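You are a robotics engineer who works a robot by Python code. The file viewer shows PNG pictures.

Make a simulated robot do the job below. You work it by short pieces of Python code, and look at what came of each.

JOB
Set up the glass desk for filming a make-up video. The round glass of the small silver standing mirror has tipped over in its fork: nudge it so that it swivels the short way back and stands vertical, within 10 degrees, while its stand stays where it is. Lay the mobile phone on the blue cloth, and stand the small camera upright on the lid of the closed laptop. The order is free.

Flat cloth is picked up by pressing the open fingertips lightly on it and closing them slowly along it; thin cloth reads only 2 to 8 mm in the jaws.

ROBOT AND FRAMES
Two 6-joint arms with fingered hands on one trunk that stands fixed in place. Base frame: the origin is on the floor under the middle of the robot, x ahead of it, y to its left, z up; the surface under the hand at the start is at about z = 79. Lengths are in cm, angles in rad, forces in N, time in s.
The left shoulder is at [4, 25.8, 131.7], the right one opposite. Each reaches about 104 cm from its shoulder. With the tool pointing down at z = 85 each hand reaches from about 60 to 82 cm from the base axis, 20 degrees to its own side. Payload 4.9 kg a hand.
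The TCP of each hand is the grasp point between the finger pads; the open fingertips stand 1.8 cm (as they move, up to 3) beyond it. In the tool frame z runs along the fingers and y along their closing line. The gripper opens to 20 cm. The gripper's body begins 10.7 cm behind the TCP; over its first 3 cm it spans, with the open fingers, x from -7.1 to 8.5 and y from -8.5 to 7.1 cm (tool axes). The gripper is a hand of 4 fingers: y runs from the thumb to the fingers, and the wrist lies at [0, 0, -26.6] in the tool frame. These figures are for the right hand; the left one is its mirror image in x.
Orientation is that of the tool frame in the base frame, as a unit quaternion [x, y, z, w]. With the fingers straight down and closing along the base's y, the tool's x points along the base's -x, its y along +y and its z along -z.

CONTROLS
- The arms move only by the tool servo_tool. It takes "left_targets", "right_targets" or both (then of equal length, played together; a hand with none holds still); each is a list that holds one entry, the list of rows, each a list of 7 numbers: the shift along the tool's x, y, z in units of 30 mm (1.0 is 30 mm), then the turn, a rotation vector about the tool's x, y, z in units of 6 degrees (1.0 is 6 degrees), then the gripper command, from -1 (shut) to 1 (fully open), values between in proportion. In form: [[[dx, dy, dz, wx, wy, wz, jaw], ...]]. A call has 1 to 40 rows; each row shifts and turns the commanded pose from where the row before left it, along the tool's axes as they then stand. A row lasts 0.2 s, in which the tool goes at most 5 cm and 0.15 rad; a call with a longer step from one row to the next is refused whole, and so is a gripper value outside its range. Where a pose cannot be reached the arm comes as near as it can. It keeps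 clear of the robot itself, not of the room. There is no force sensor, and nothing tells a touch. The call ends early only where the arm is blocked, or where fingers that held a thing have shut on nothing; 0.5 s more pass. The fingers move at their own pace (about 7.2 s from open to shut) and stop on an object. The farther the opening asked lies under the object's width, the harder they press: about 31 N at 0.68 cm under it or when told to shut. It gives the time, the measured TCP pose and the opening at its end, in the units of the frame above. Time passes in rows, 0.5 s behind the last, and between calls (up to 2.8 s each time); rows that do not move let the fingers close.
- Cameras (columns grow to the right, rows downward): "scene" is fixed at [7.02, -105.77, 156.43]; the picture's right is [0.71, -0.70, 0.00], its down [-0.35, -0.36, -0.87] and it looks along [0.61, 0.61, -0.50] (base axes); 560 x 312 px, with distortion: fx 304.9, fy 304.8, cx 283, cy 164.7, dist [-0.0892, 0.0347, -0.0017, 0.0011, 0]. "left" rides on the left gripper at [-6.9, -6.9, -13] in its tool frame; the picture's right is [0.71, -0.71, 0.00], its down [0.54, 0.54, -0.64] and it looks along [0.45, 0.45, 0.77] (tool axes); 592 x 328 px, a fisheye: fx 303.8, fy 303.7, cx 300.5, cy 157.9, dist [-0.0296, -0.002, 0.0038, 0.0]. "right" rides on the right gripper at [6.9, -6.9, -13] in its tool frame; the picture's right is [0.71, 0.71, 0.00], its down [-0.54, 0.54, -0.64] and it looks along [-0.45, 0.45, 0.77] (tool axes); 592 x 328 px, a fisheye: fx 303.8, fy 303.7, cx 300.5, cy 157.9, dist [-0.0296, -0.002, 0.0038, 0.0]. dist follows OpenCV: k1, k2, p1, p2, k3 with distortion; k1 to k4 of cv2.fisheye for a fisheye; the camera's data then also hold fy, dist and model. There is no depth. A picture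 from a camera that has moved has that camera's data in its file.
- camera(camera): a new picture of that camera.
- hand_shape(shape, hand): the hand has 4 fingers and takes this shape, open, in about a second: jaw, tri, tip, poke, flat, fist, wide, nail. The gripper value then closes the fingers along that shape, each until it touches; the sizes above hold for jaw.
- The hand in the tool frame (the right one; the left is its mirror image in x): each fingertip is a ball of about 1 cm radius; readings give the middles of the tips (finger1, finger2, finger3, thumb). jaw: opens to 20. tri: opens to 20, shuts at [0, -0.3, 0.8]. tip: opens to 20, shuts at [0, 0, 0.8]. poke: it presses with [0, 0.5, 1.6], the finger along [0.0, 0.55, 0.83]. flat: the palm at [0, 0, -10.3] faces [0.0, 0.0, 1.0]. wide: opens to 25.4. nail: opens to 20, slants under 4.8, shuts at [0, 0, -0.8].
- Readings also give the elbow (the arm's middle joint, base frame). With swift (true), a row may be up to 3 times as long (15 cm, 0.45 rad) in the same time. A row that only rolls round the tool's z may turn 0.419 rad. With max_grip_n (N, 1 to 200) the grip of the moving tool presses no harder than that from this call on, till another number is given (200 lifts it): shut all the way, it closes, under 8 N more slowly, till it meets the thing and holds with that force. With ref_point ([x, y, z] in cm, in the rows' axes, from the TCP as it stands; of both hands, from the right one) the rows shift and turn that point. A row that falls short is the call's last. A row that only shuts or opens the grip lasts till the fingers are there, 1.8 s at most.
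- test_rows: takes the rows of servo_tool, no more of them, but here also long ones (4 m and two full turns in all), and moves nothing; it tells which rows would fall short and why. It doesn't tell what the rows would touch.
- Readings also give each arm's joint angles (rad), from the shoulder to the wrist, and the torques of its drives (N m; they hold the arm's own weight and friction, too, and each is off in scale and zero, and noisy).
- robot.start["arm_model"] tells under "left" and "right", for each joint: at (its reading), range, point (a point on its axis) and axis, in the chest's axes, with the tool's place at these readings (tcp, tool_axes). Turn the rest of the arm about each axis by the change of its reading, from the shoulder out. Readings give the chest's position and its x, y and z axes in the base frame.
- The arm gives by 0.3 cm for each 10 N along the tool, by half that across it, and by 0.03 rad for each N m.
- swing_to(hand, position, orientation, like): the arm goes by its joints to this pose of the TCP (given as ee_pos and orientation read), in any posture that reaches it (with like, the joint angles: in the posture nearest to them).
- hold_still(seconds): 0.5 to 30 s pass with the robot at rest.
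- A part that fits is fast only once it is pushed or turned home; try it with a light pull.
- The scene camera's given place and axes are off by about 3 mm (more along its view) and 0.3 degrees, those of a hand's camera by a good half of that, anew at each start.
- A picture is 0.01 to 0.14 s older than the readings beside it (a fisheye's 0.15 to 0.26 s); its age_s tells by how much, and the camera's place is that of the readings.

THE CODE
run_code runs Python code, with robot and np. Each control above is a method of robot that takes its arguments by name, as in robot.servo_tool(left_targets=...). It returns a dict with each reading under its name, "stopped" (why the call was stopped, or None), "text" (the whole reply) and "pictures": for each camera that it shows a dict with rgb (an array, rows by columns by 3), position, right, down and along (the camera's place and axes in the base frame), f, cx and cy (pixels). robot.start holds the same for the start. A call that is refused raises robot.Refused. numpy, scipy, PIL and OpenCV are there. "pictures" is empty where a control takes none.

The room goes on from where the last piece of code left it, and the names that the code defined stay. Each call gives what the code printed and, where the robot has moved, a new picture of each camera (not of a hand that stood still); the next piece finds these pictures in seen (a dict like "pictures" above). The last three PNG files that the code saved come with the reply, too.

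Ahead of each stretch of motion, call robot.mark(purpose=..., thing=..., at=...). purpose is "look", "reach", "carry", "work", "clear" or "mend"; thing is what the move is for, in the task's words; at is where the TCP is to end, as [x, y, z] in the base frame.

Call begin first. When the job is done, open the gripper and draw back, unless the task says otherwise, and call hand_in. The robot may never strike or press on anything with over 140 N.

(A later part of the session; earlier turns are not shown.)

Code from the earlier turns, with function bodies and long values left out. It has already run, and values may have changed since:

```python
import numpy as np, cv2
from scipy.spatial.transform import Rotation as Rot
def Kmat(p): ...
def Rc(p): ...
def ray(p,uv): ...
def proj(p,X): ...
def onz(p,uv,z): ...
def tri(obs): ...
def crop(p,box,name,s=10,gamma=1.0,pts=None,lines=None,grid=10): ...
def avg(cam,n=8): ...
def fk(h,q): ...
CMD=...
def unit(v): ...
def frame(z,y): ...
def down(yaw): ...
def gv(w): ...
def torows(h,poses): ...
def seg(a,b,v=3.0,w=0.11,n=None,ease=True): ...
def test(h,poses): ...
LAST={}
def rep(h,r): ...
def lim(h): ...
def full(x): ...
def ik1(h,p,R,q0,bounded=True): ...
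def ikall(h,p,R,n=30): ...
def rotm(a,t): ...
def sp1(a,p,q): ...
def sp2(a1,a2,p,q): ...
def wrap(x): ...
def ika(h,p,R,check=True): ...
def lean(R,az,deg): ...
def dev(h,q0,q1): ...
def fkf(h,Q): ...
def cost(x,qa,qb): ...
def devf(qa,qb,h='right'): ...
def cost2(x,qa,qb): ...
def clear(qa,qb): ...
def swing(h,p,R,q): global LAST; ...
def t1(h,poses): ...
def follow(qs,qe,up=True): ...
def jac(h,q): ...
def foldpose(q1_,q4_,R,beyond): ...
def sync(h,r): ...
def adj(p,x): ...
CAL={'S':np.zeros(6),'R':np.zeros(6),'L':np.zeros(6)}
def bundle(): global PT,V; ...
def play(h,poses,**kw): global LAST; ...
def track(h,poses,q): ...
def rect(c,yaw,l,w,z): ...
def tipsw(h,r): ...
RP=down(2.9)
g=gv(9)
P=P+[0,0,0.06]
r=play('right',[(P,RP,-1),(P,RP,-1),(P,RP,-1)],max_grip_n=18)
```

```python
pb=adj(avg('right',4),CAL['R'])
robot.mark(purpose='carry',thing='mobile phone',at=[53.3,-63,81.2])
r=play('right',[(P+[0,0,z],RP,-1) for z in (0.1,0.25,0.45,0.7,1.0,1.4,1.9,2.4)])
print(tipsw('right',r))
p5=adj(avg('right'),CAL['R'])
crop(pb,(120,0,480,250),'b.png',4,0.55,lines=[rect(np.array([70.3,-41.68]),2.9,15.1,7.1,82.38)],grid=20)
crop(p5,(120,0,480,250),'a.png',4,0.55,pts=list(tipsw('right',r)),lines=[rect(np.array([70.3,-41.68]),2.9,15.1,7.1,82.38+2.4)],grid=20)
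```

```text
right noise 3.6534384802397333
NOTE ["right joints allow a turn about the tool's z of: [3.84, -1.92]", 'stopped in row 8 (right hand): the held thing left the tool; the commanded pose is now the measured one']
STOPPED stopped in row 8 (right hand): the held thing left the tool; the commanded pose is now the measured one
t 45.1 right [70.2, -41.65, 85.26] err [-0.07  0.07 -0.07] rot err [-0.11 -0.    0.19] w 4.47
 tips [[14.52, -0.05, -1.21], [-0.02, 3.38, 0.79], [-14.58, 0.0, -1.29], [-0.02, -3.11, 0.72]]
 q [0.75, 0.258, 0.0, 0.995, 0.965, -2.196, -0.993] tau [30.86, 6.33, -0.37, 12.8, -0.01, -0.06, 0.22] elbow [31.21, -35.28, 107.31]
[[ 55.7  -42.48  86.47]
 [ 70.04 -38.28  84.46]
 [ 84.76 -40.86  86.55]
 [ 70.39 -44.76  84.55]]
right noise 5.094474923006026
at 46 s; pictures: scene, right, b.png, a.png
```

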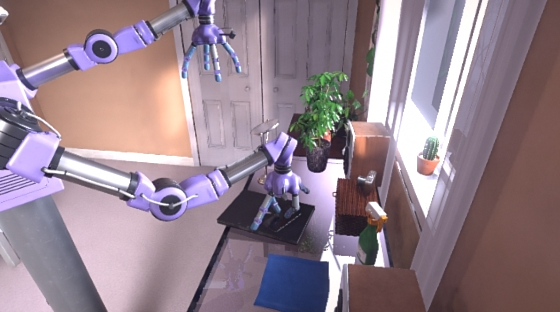

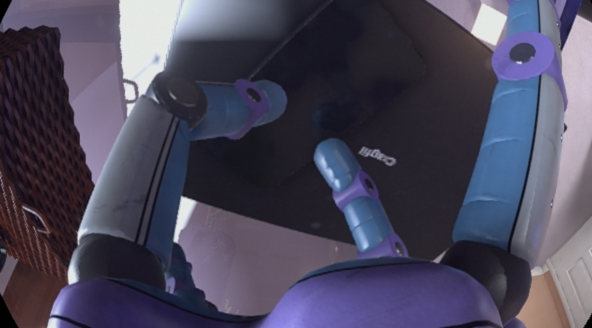

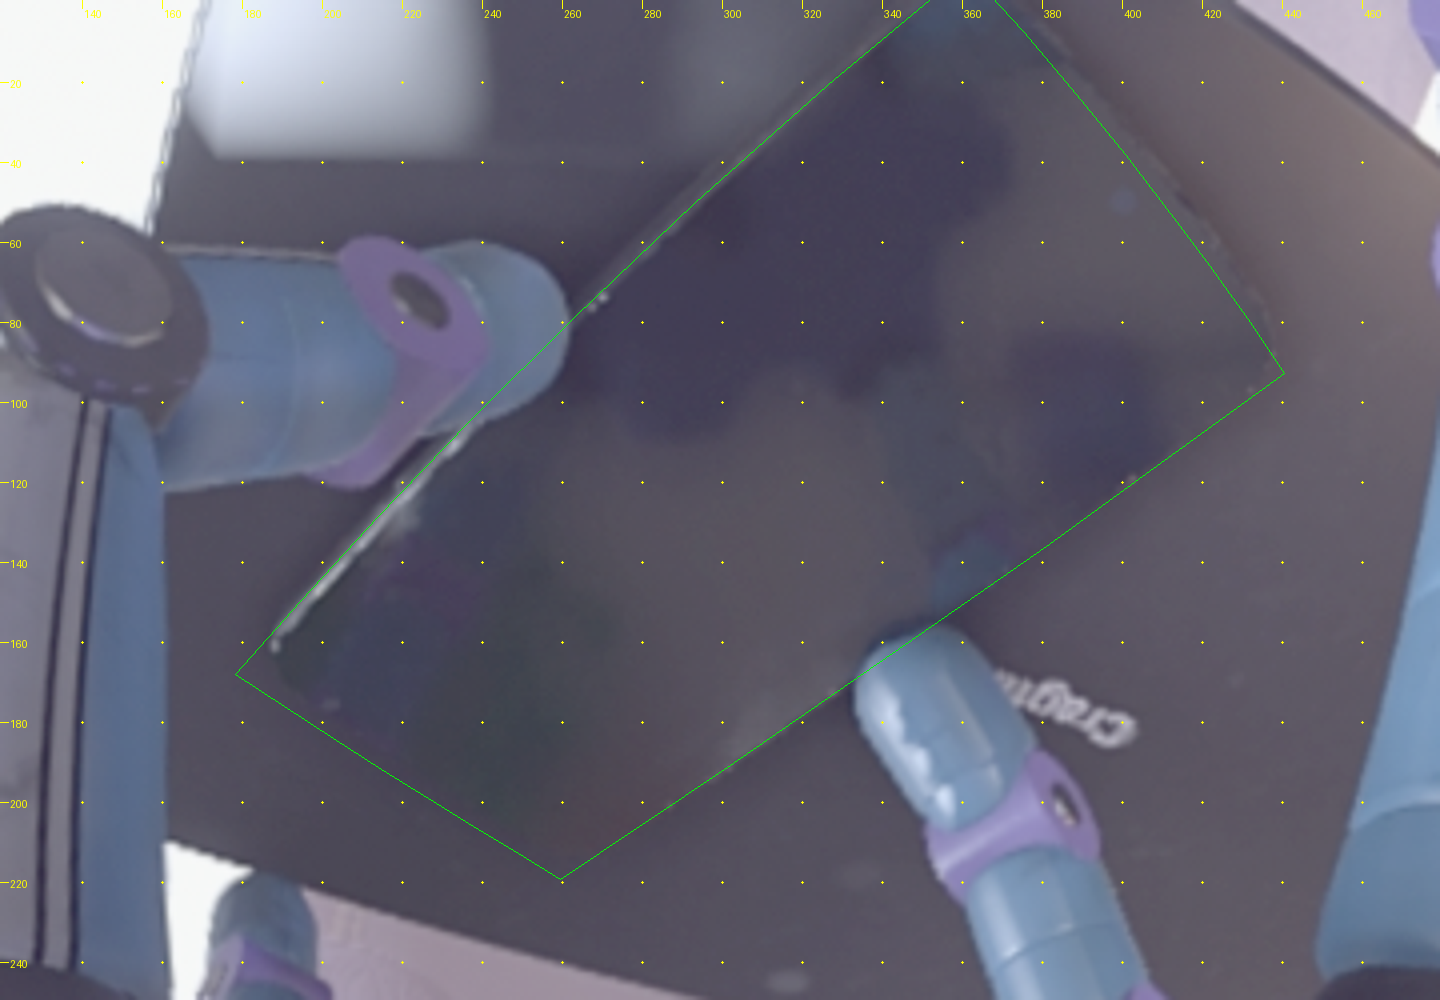

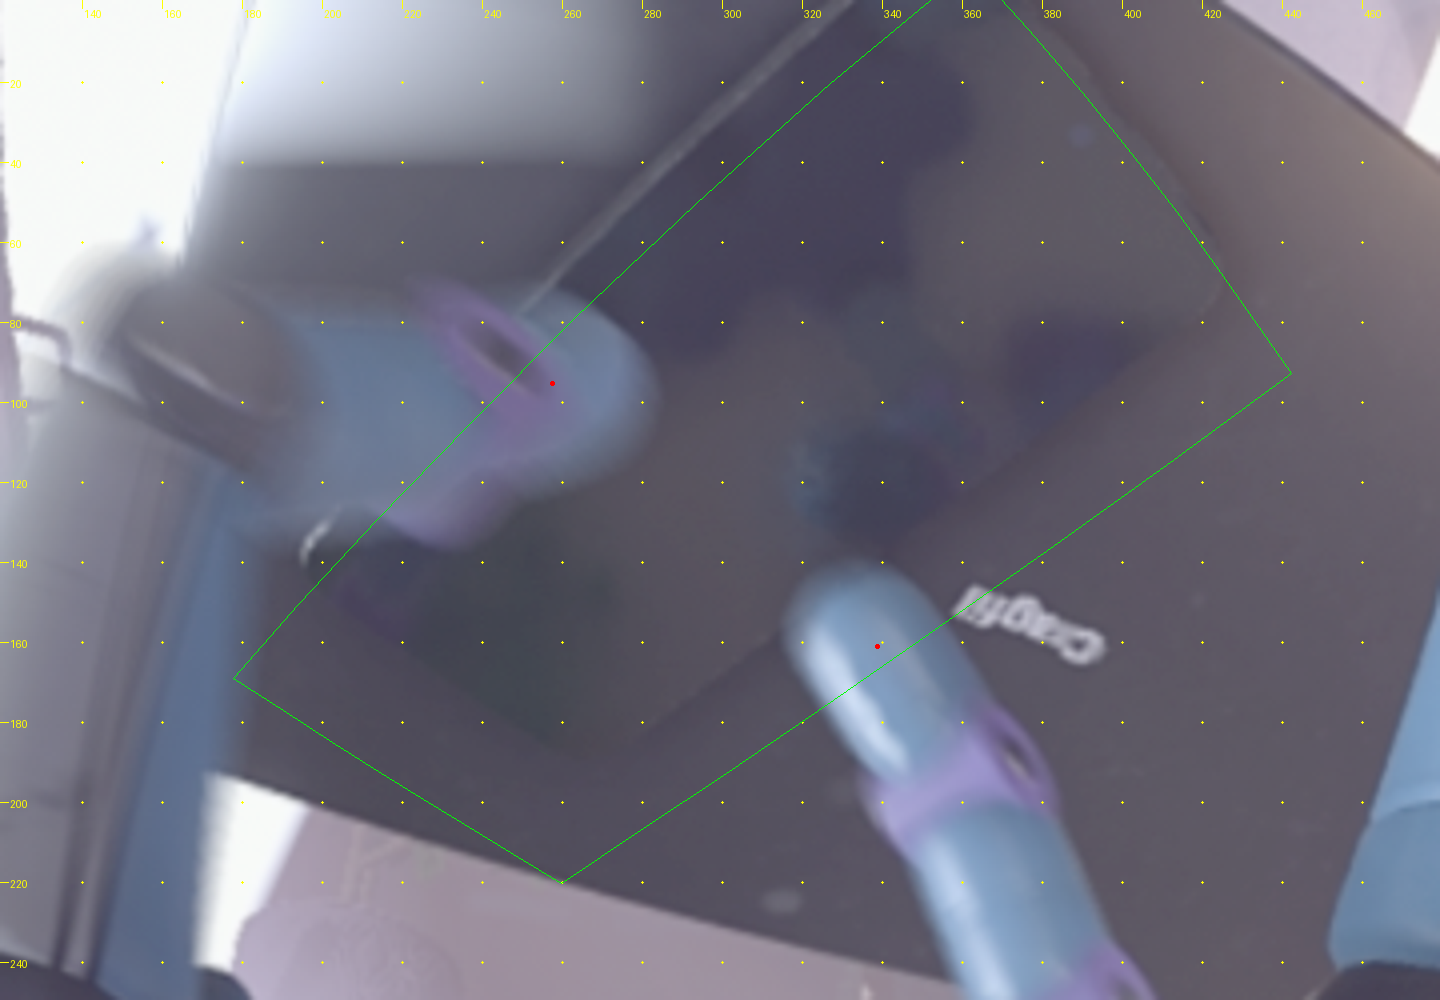

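```python
zl=81.42
print(onz(V['S'],(296,241),zl),onz(V['R0'],(199.5,88),zl))
E1=np.r_[onz(V['R3'],[(152,31),(195,19),(235,10),(270,4.5)],zl),onz(V['R2'],[(372,14),(400,22.5),(428,33),(446,38.5)],zl)]
E2=np.r_[onz(V['R4'],[(140,183),(143,140),(149,95),(156.5,55)],zl),onz(V['R1'],[(201,76),(208,45),(215,15)],zl)]
def line(E):
    c=E[:,:2].mean(0);d=np.linalg.svd(E[:,:2]-c)[2][0];print(c,np.degrees(np.arctan(d[1]/d[0])),(E[:,:2]-c)@[-d[1],d[0]]);return c,d
(c1,d1),(c2,d2)=line(E1),line(E2)
NR=c1+d1*np.linalg.solve(np.c_[d1,-d2],c2-c1)[0];print(NR)
p5=adj(avg('right'),CAL['R'])
crop(p5,(120,0,480,250),'a.png',4,0.55,lines=[rect(np.array([70.2,-41.68]),2.9,15.1,7.1,82.38)],pts=list(PT.values())[:7],grid=20)
```

```text
[ 65.15 -53.63  81.42] [ 65.28 -53.64  81.42]
[ 57.12 -35.73] -66.65893878466757 [ 0.01  0.02  0.04 -0.04 -0.06 -0.01 -0.09  0.13]
[ 79.67 -47.45] 23.188945316785645 [ 0.02  0.05  0.05  0.04 -0.01 -0.08 -0.06]
[ 64.9  -53.78]
right noise 3.34403793809115
at 46 s; pictures: a.png
```

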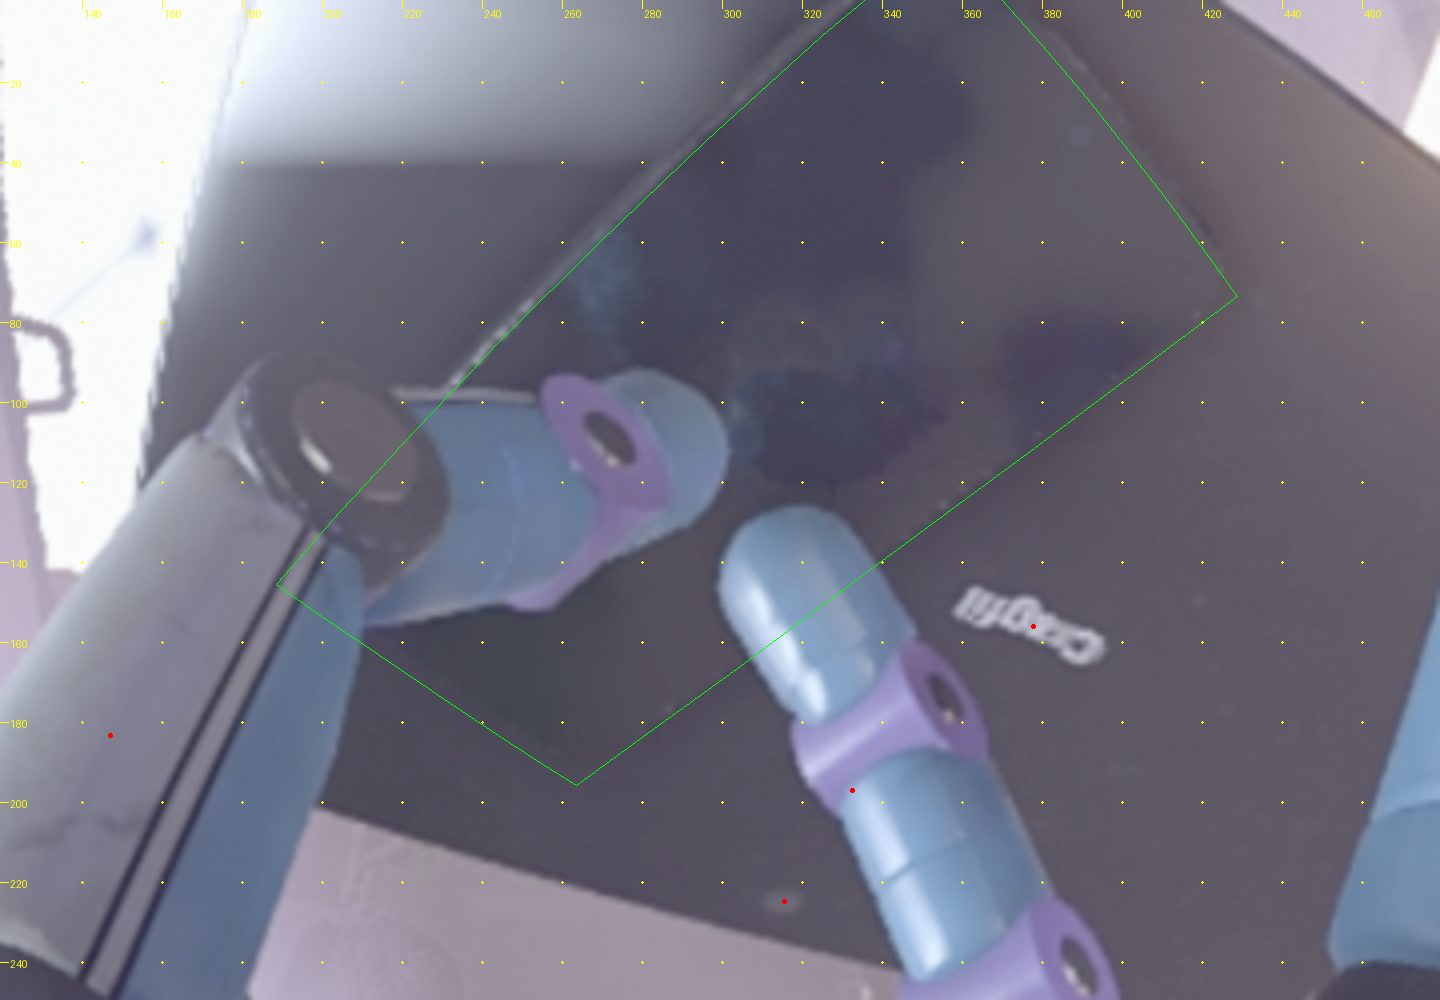

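```python
def play(h,poses,**kw):
    global LAST
    for i in range(0,len(poses),40):
        ch=poses[i:i+40]
        r=robot.servo_tool(**{h+'_targets':[torows(h,ch)]},**kw)
        CMD[h]=[np.array(ch[-1][0],float),ch[-1][1],ch[-1][2]];LAST=r
        ex=[l for l in r['text'].split('\n') if not l.startswith(('left_','right_','chest','time_s')) and 'joints allow' not in l]
        if ex: print('NOTE',ex)
        if r['stopped'] or any('out of reach' in l for l in ex): print('STOPPED',r['stopped']);rep(h,r);sync(h,r);return r
    rep(h,r);return r
DG=np.array([np.cos(np.radians(68.25)),np.sin(np.radians(68.25))])
PC=np.array([*(NR+2.8*DG),83.08]);RC=down(68.25);P=np.array([70.15,-41.68,83.05]);g=gv(8.6)
print(t1('right',[(P,RP,g),(PC,RC,g),(PC-[0,0,.6],RC,g),(PC+[0,0,3],RC,g),([53.5,-62,84],down(40),g),([53.5,-62,81],down(40),g)]))
robot.mark(purpose='mend',thing='mobile phone',at=[float(x) for x in P])
r=play('right',[(P+[0,0,z],RP,g) for z in list(np.linspace(2.2,1.3,14))+[0.9,0.5,0.2,0]]+[(P,RP,-1),(P,RP,-1)],max_grip_n=9)
```

```text
every row is in reach
t 52.3 right [70.26, -41.66, 83.27] err [0.11 0.02 0.22] rot err [-0.11 -0.    0.19] w 6.96
 tips [[12.51, 0.01, 0.22], [-0.06, 4.29, 0.87], [-12.5, -0.03, 0.23], [-0.02, -4.38, 0.71]]
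 q [0.742, 0.255, 0.0, 0.956, 0.916, -2.122, -1.042] tau [27.94, 5.89, -0.34, 11.7, -0.09, -0.03, 0.16] elbow [31.03, -35.26, 107.18]
at 52 s; pictures: scene, right
```

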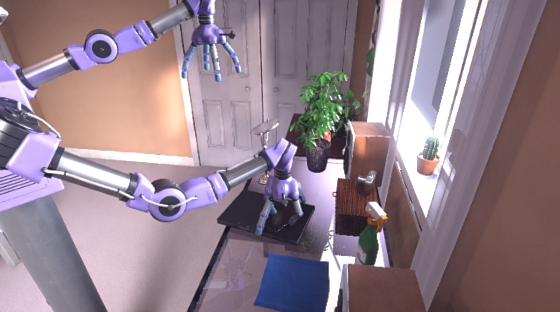

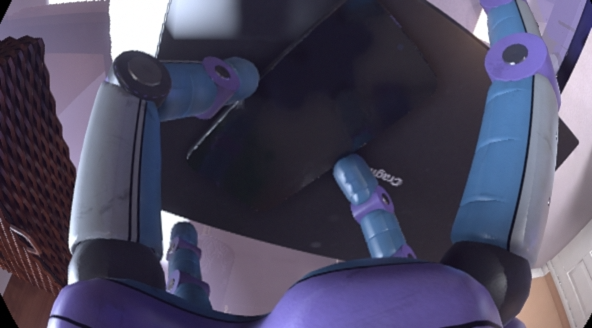

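```python
PC=np.array([*(NR+2.8*DG-[0.05,0.05]),83.02])
robot.mark(purpose='carry',thing='mobile phone',at=[float(x) for x in PC])
path=seg(CMD['right'],(PC,RC,-1),n=20)
r=play('right',path[:14])
def view(name='a.png',gam=0.55,ph=True,zt=82.38):
    p=adj(avg('right',5),CAL['R']);r=LAST;Rm=Rot.from_quat(r['right_orientation']).as_matrix();yaw=np.degrees(np.arctan2(-Rm[0,1],Rm[1,1]))
    a=np.radians(23.25);c=NR+11.15*np.array([np.cos(a),np.sin(a)])+16.25*np.array([-np.sin(a),np.cos(a)])
    crop(p,(120,0,480,250),name,4,gam,lines=[rect(np.array(r['right_ee_pos'][:2]),yaw,15.1,7.1,zt),rect(c,23.25,22.3,32.5,81.42)],pts=list(PT.values())[:7]+list(tipsw('right',r)),grid=20);return p
p6=view()
```

```text
t 55.4 right [67.02, -48.71, 83.21] err [0.03 0.05 0.18] rot err [ 0.15 -0.05  0.05] w 6.97
 tips [[11.52, -0.02, 0.56], [0.11, 4.34, 0.81], [-11.51, 0.08, 0.59], [0.04, -4.33, 0.76]]
 q [0.675, 0.386, 0.0, 1.019, 1.045, -2.138, -1.929] tau [25.5, 9.53, -0.29, 11.38, -0.28, -0.13, 0.14] elbow [28.28, -39.91, 106.92]
right noise 3.674398911792059
at 55 s; pictures: scene, right, a.png
```

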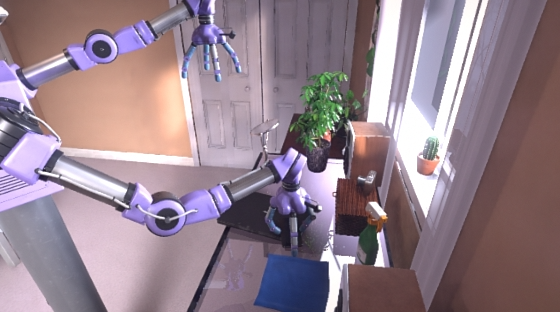

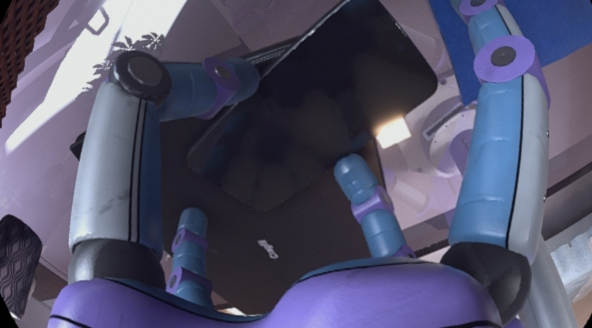

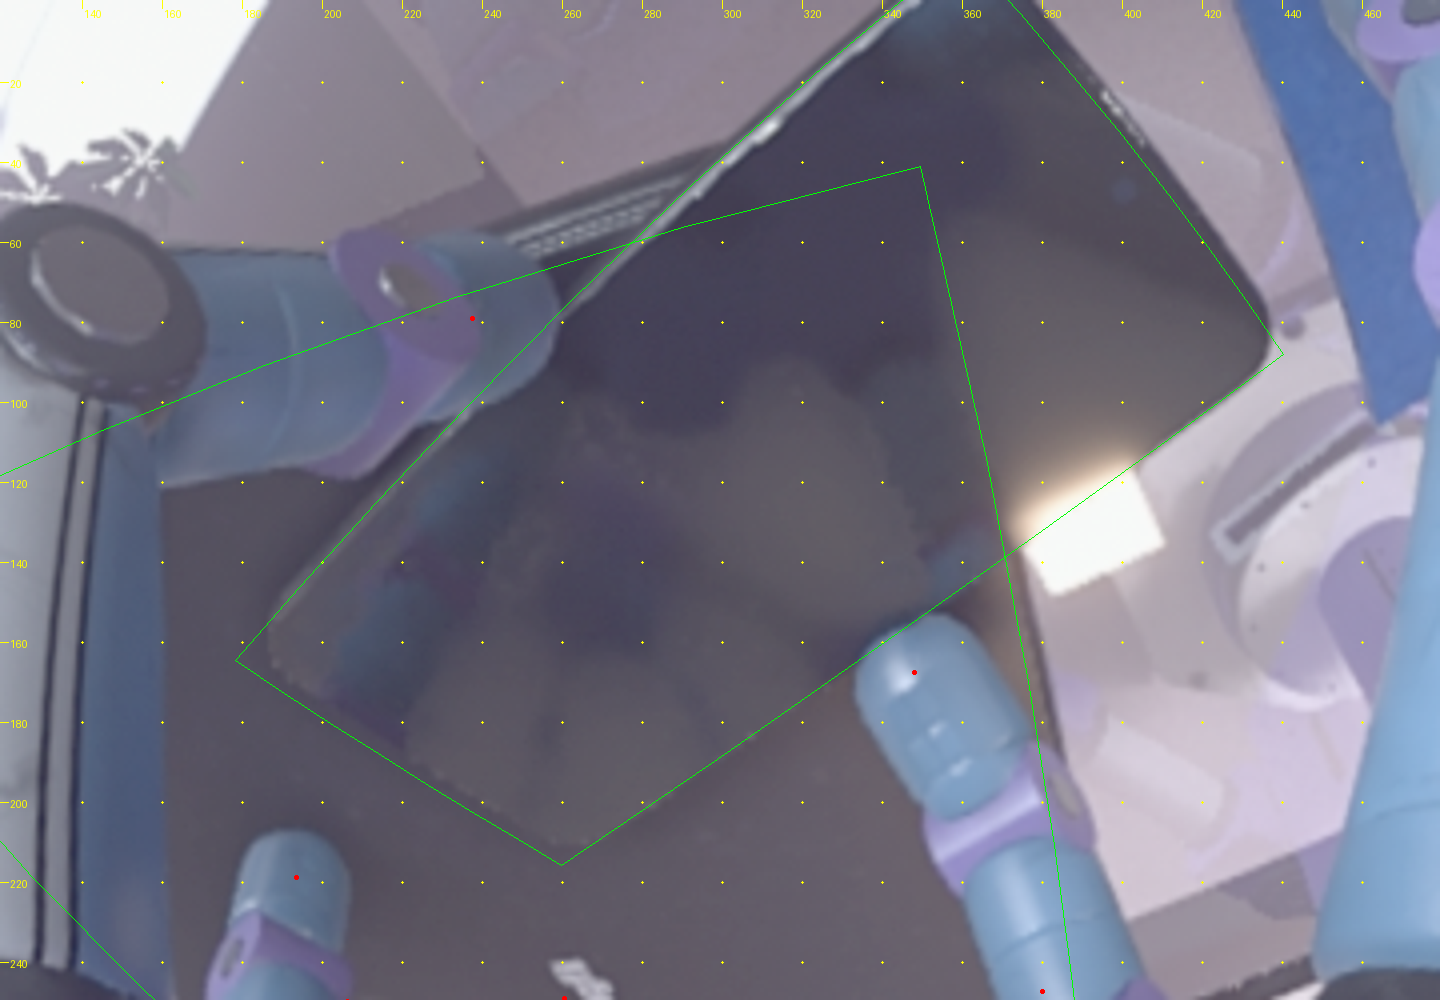

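```python
PC=np.array([*(NR+2.6*DG-[0.03,0.05]),83.02])
path=seg(CMD['right'],(PC,RC,-1),n=6)
r=play('right',path+[(PC,RC,-1),(PC,RC,gv(8.2)),(PC,RC,gv(8.2))])
p6=view()
```

```text
t 58.3 right [65.96, -51.48, 82.99] err [ 0.12 -0.07 -0.03] rot err [ 0.19  0.13 -0.27] w 8.38
 tips [[14.22, 0.03, -0.92], [0.03, 5.09, 0.86], [-14.28, -0.04, -1.05], [0.04, -5.15, 0.73]]
 q [0.661, 0.433, 0.0, 1.014, 1.077, -2.128, -2.25] tau [27.78, 10.29, -0.33, 12.6, 0.0, 0.05, 0.18] elbow [27.73, -41.5, 106.9]
right noise 2.4159525389688437
at 58 s; pictures: scene, right, a.png
```

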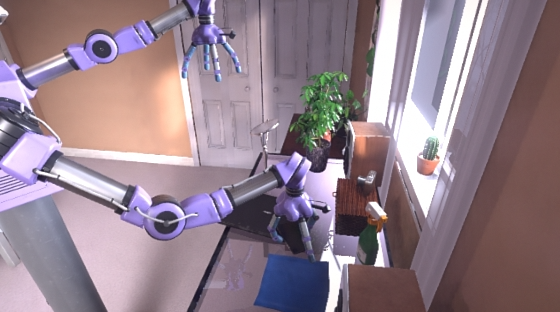

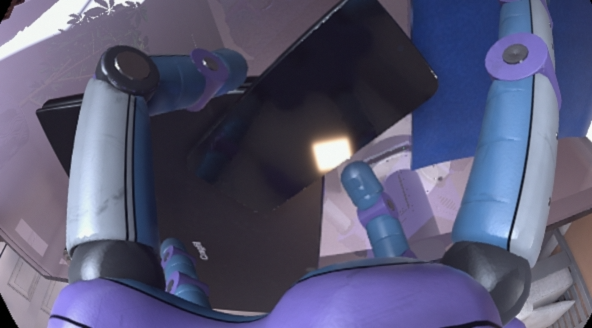

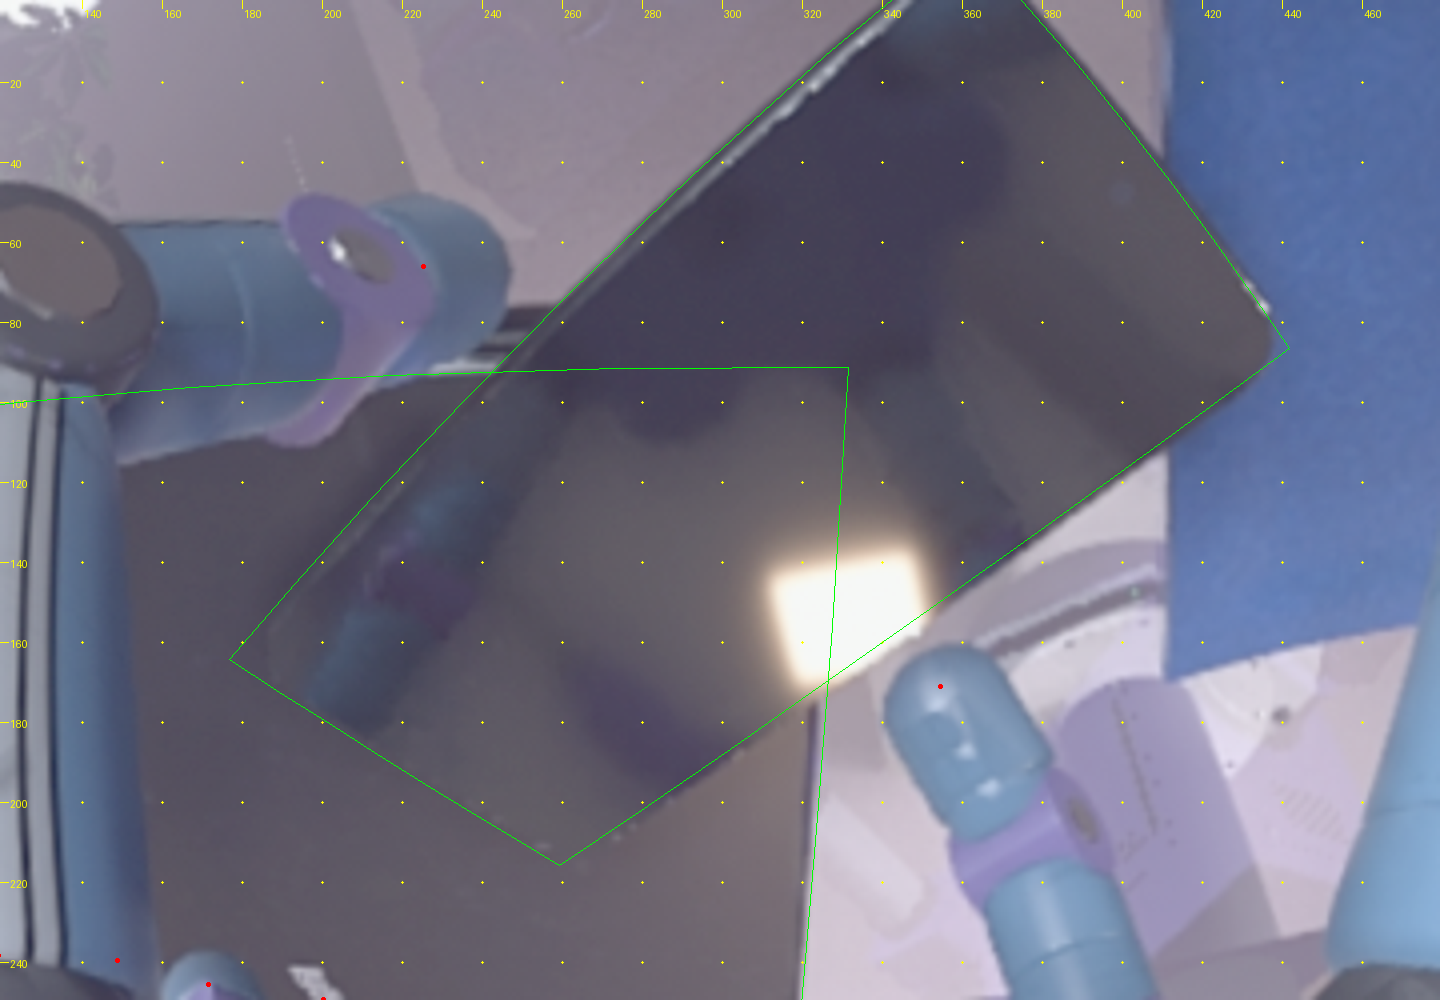

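```python
PG=PC-[0.05,0,0.55];g=gv(8.2)
robot.mark(purpose='reach',thing='mobile phone',at=[float(x) for x in PG])
r=play('right',[(PG+[0,0,.25],RC,g),(PG,RC,g),(PG,RC,g),(PG,RC,-1),(PG,RC,-1),(PG,RC,-1)],max_grip_n=14)
print(tipsw('right',r))
```

```text
t 60.9 right [65.75, -51.25, 82.49] err [-0.04  0.16  0.02] rot err [ 0.19  0.13 -0.27] w 7.06
 tips [[12.38, -0.04, 0.31], [0.03, 4.29, 0.77], [-12.62, 0.05, 0.21], [0.02, -4.47, 0.77]]
 q [0.654, 0.433, 0.0, 1.012, 1.07, -2.115, -2.257] tau [28.57, 10.39, -0.29, 12.72, -0.03, 0.07, 0.18] elbow [27.65, -41.52, 106.72]
[[ 61.15 -62.74  82.15]
 [ 61.76 -49.67  81.73]
 [ 70.43 -39.53  82.31]
 [ 69.88 -52.94  81.71]]
at 61 s; pictures: scene, right
```

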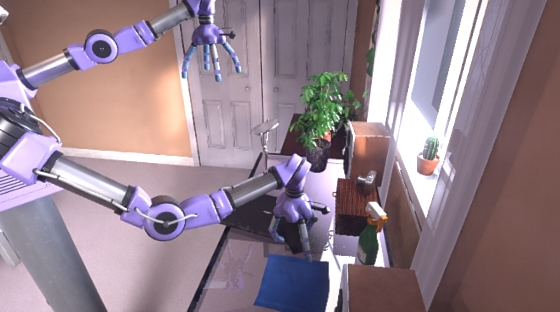

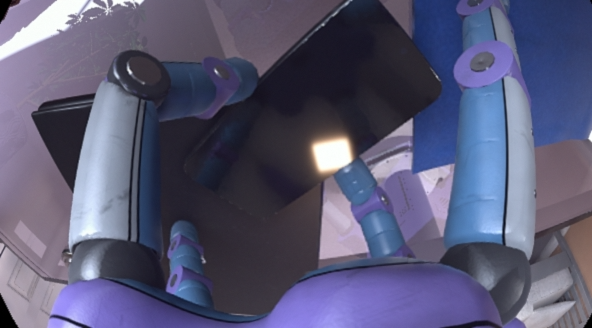

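```python
robot.mark(purpose='carry',thing='mobile phone',at=[53.8,-62.5,81.2])
r=play('right',[(PG+[0,0,z],RC,-1) for z in (0.15,0.4,0.7,1.0)])
p6=view(zt=83.38)
print(onz(V['S'],[(269,253.7),(328.5,261.5),(254,304),(325,312)],79.3))
```

```text
t 62.1 right [65.78, -51.52, 83.53] err [-0.01 -0.11  0.06] rot err [ 0.19  0.13 -0.27] w 7.06
 tips [[12.38, -0.04, 0.31], [0.03, 4.29, 0.77], [-11.47, 0.02, 0.71], [0.02, -4.47, 0.77]]
 q [0.66, 0.438, 0.0, 1.03, 1.093, -2.147, -2.236] tau [28.49, 10.87, -0.27, 12.68, 0.02, -0.03, 0.22] elbow [27.41, -41.33, 107.15]
right noise 4.545584102996474
[[ 55.76 -49.9   79.3 ]
 [ 67.39 -66.38  79.3 ]
 [ 39.38 -61.34  79.3 ]
 [ 51.88 -77.34  79.3 ]]
at 62 s; pictures: scene, right, a.png
```

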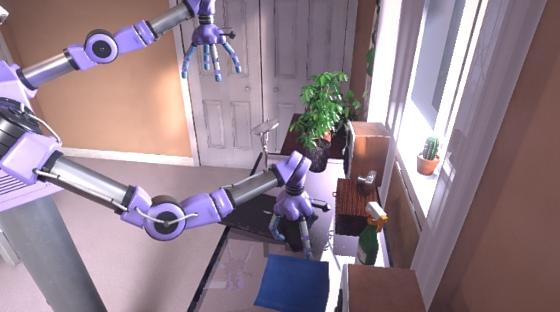

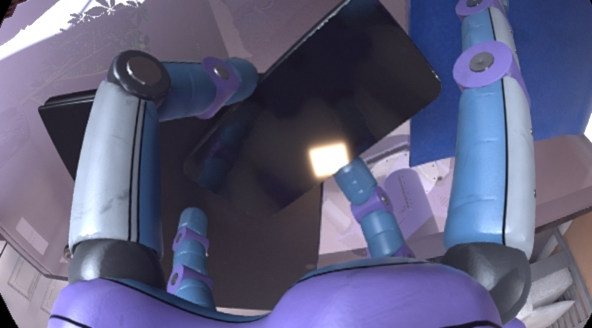

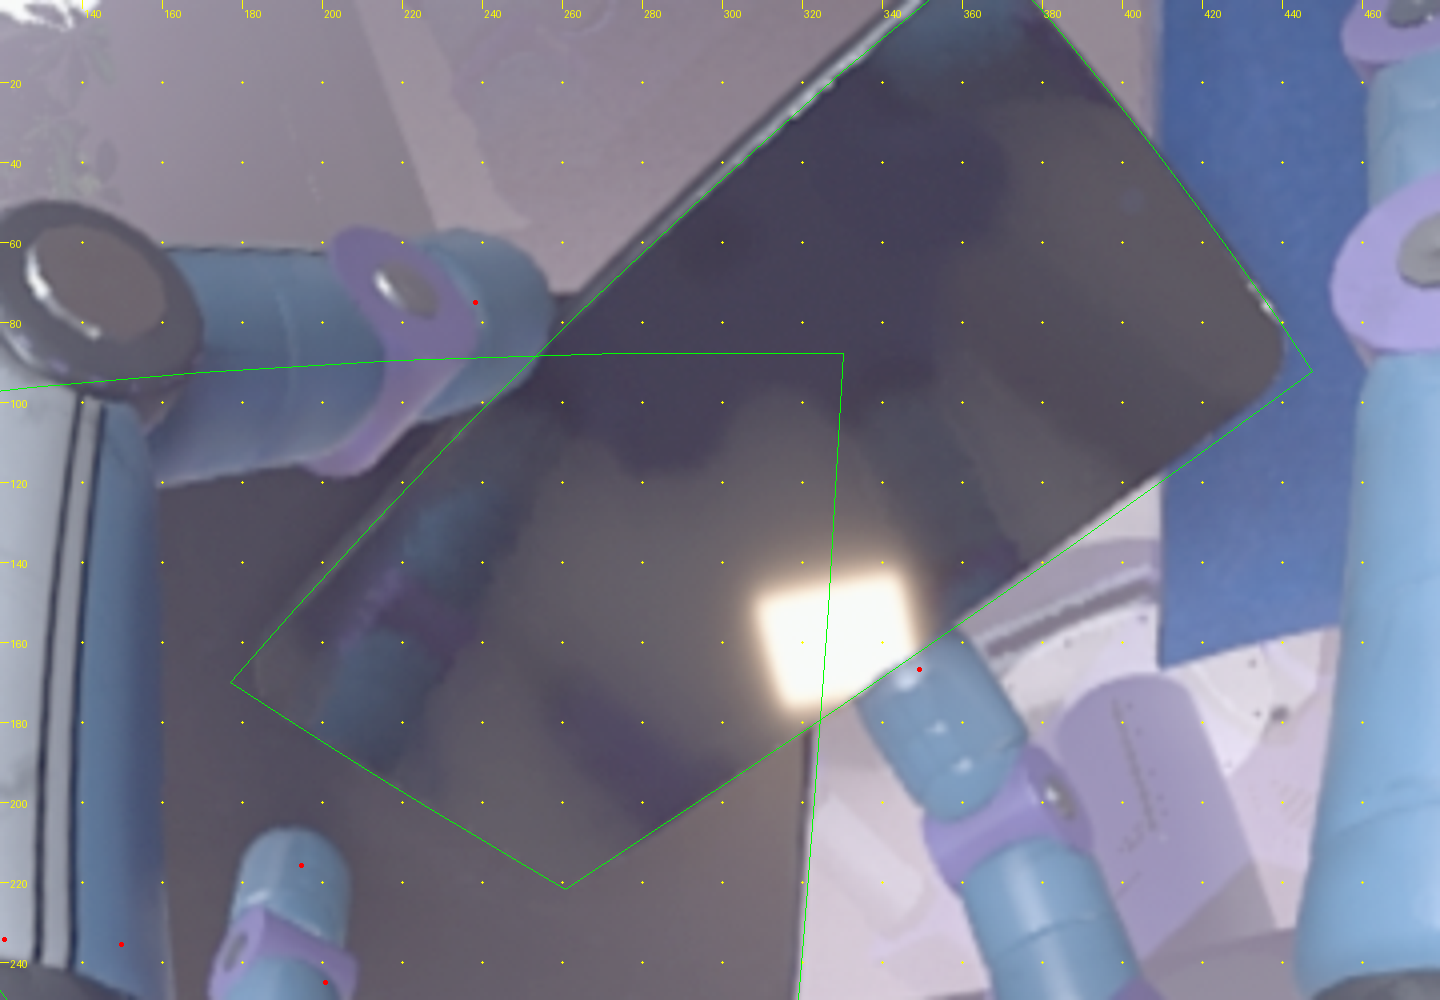

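```python
R6=p6
print(tri([(p6,(409.5,166.5)),(V['R0'],(227.7,54.7)),(V['S'],(268.7,253.7))]))
RL=down(36);PL=np.array([53.3,-63.4,82.0])
path=seg(CMD['right'],(PL,RL,-1),n=14)
path=[(p+[0,0,1.8*np.sin(np.pi*((i+1)/14)**1.3)],R,g) for i,(p,R,g) in enumerate(path)]
t=t1('right',path);print(t)
r=play('right',path)
p7=view(zt=82.38-82.47+82.0)
```

```text
(array([ 55.49, -49.68,  79.46]), [array([ 0.7, -2.6]), array([-0.3,  0.5]), array([-0.7, -0.3])])
every row is in reach
t 65.3 right [53.18, -63.55, 81.93] err [-0.12 -0.15 -0.07] rot err [0.22 0.07 0.  ] w 7.06
 tips [[12.38, -0.04, 0.31], [0.03, 4.29, 0.77], [-11.47, 0.02, 0.71], [0.02, -4.47, 0.77]]
 q [0.302, 0.799, 0.0, 1.258, 1.438, -2.026, -1.745] tau [19.55, 20.2, -0.35, 10.48, -0.19, 0.09, 0.2] elbow [14.97, -52.53, 107.63]
right noise 3.648078643155437
at 65 s; pictures: scene, right, a.png
```

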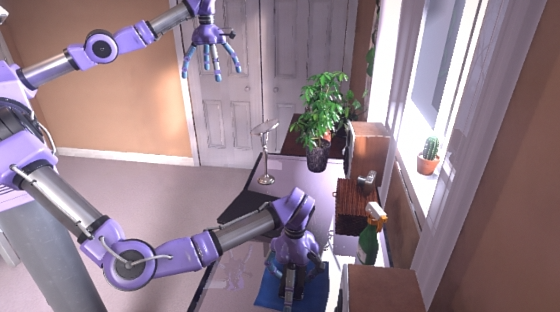

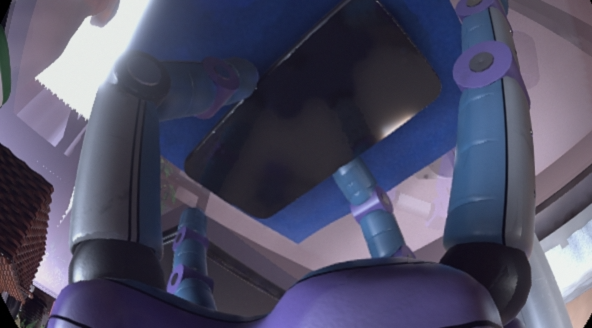

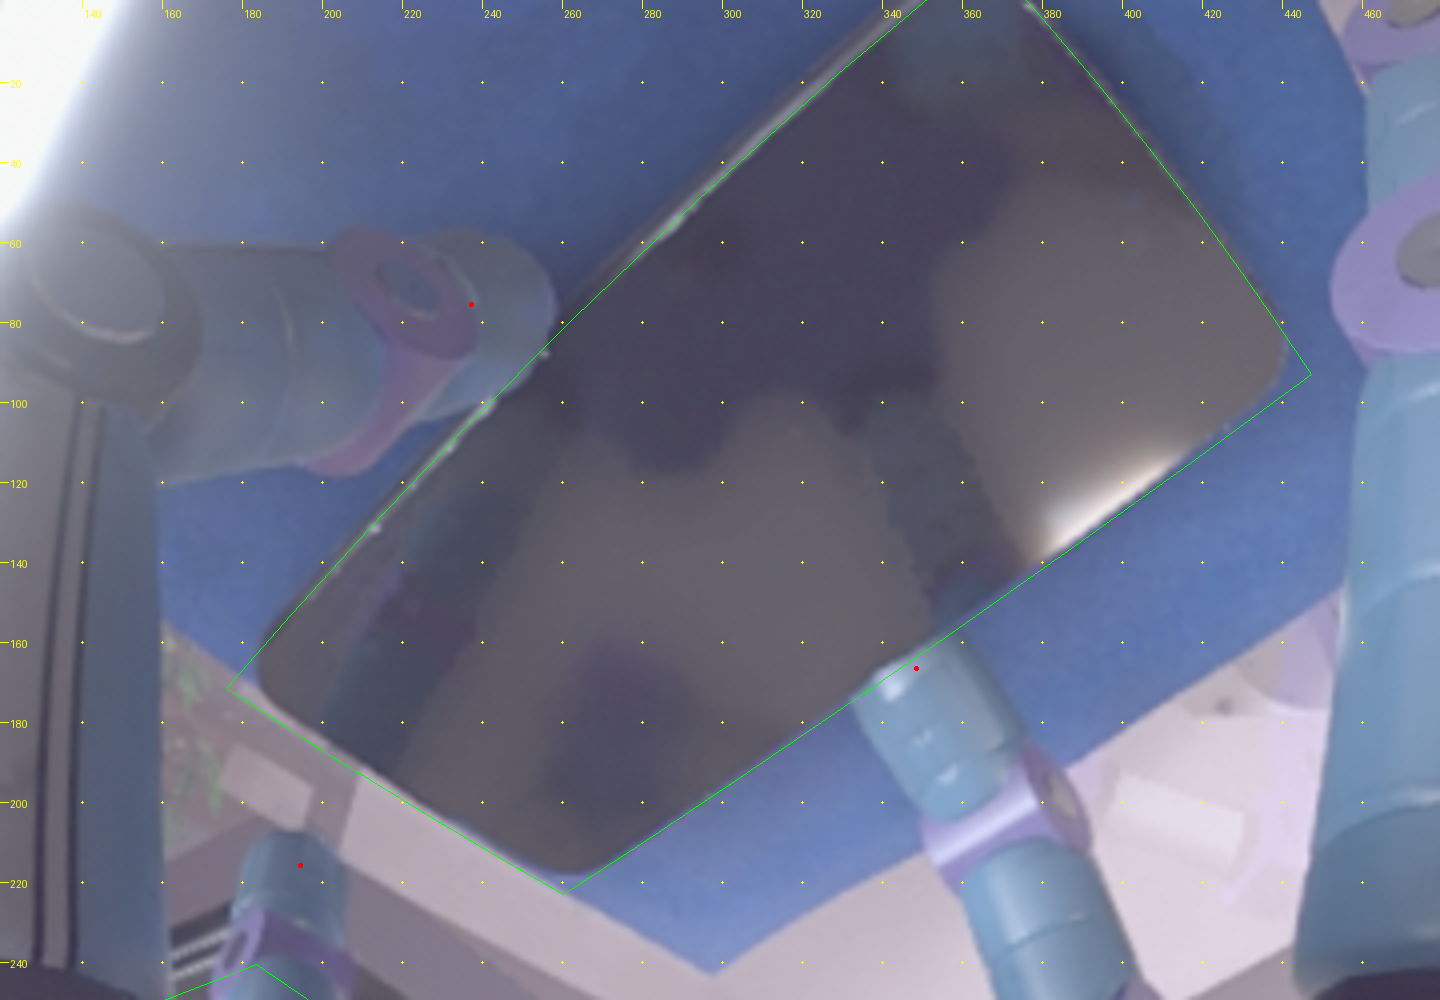

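```python
print(tri([(p6,(409.5,166.5)),(p7,(297.3,243.5))]))
print(tri([(p6,(409.5,166.5)),(p7,(297.3,243.5)),(V['R0'],(227.7,54.7)),(V['S'],(268.7,253.7))]))
print(onz(p7,[(297.3,243.5),(160,154.5),(455,146)],79.4))
```

```text
(array([ 55.58, -49.6 ,  79.57]), [array([-0.3, -1.3]), array([0.6, 1. ])])
(array([ 55.53, -49.68,  79.48]), [array([ 0.5, -2.6]), array([ 1. , -0.4]), array([-0.4,  0.7]), array([-0.6, -0.4])])
[[ 55.65 -49.51  79.4 ]
 [ 63.81 -61.71  79.4 ]
 [ 42.47 -59.14  79.4 ]]
at 65 s; pictures: none, as the robot has not moved
```

```python
PD=np.array([53.4,-63.5,81.17])
r=play('right',[(PD+[0,0,z],RL,-1) for z in (0.5,0.2,0.05,0)]+[(PD,RL,gv(w)) for w in (7.3,7.7,8.1)])
robot.mark(purpose='clear',thing='mobile phone',at=[54.5,-61.5,88])
g=gv(9)
r=play('right',[(PD+[0,0,.3],RL,g),(PD+[0,0,1.2],RL,g),(PD+[0.1,0.2,2.8],RL,g),(PD+[0.5,0.9,4.8],down(34),g),(PD+[1.1,2,6.8],down(31),g)])
```

```text
t 67.6 right [53.29, -63.59, 81.18] err [-0.11 -0.09  0.01] rot err [0.11 0.04 0.  ] w 7.84
 tips [[14.1, 0.04, -0.78], [-0.06, 4.25, 0.62], [-14.22, 0.02, -0.88], [-0.02, -4.54, 0.59]]
 q [0.305, 0.787, 0.0, 1.239, 1.414, -2.009, -1.765] tau [18.74, 18.81, -0.35, 9.7, -0.22, 0.13, 0.13] elbow [15.3, -52.26, 107.73]
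t 69.2 right [54.6, -61.56, 88.06] err [ 0.1  -0.06  0.09] rot err [ 0.    0.   -0.04] w 8.93
 tips [[14.69, 0.0, -1.29], [-0.02, 5.44, 0.79], [-14.39, 0.02, -1.11], [0.02, -5.42, 0.72]]
 q [0.353, 0.82, 0.0, 1.356, 1.562, -2.215, -1.484] tau [19.45, 17.95, -0.36, 9.17, -0.02, -0.03, 0.2] elbow [15.9, -53.23, 109.02]
at 69 s; pictures: scene, right
```

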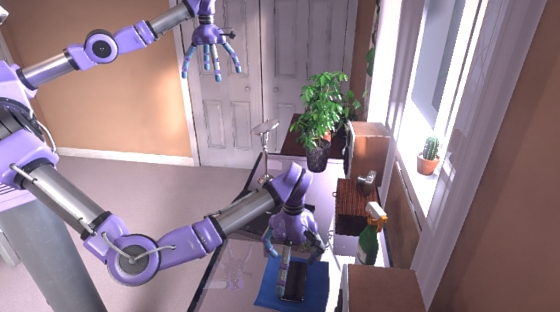

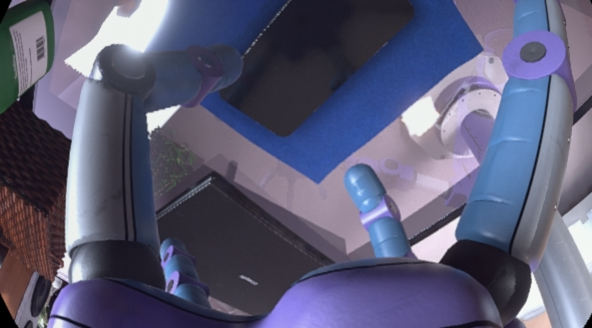

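```python
R8=adj(avg('right'),CAL['R']);S8=adj(avg('scene',3),CAL['S'])
crop(V['R4'],(0,185,70,260),'a.png',14,0.55)
crop(V['R1'],(30,70,75,150),'b.png',12,0.6)
crop(R8,(0,0,110,328),'c.png',4,0.6,grid=20)
print('shadow of loop',onz(V['R4'],[(120,80),(129,83),(131,92),(130,100),(120,101)],79.2))
print('shadow of loop',onz(V['R1'],[(193,5),(201,10),(201.5,19),(193,20)],79.2))
```

```text
right noise 3.8059453322953862
scene noise 0.5326185110964611
shadow of loop [[ 79.38 -51.43  79.2 ]
 [ 79.04 -50.65  79.2 ]
 [ 79.61 -50.11  79.2 ]
 [ 80.32 -49.82  79.2 ]
 [ 81.07 -50.5   79.2 ]]
shadow of loop [[ 78.43 -52.28  79.2 ]
 [ 78.2  -51.04  79.2 ]
 [ 79.3  -50.21  79.2 ]
 [ 80.4  -51.    79.2 ]]
at 69 s; pictures: a.png, b.png, c.png
```

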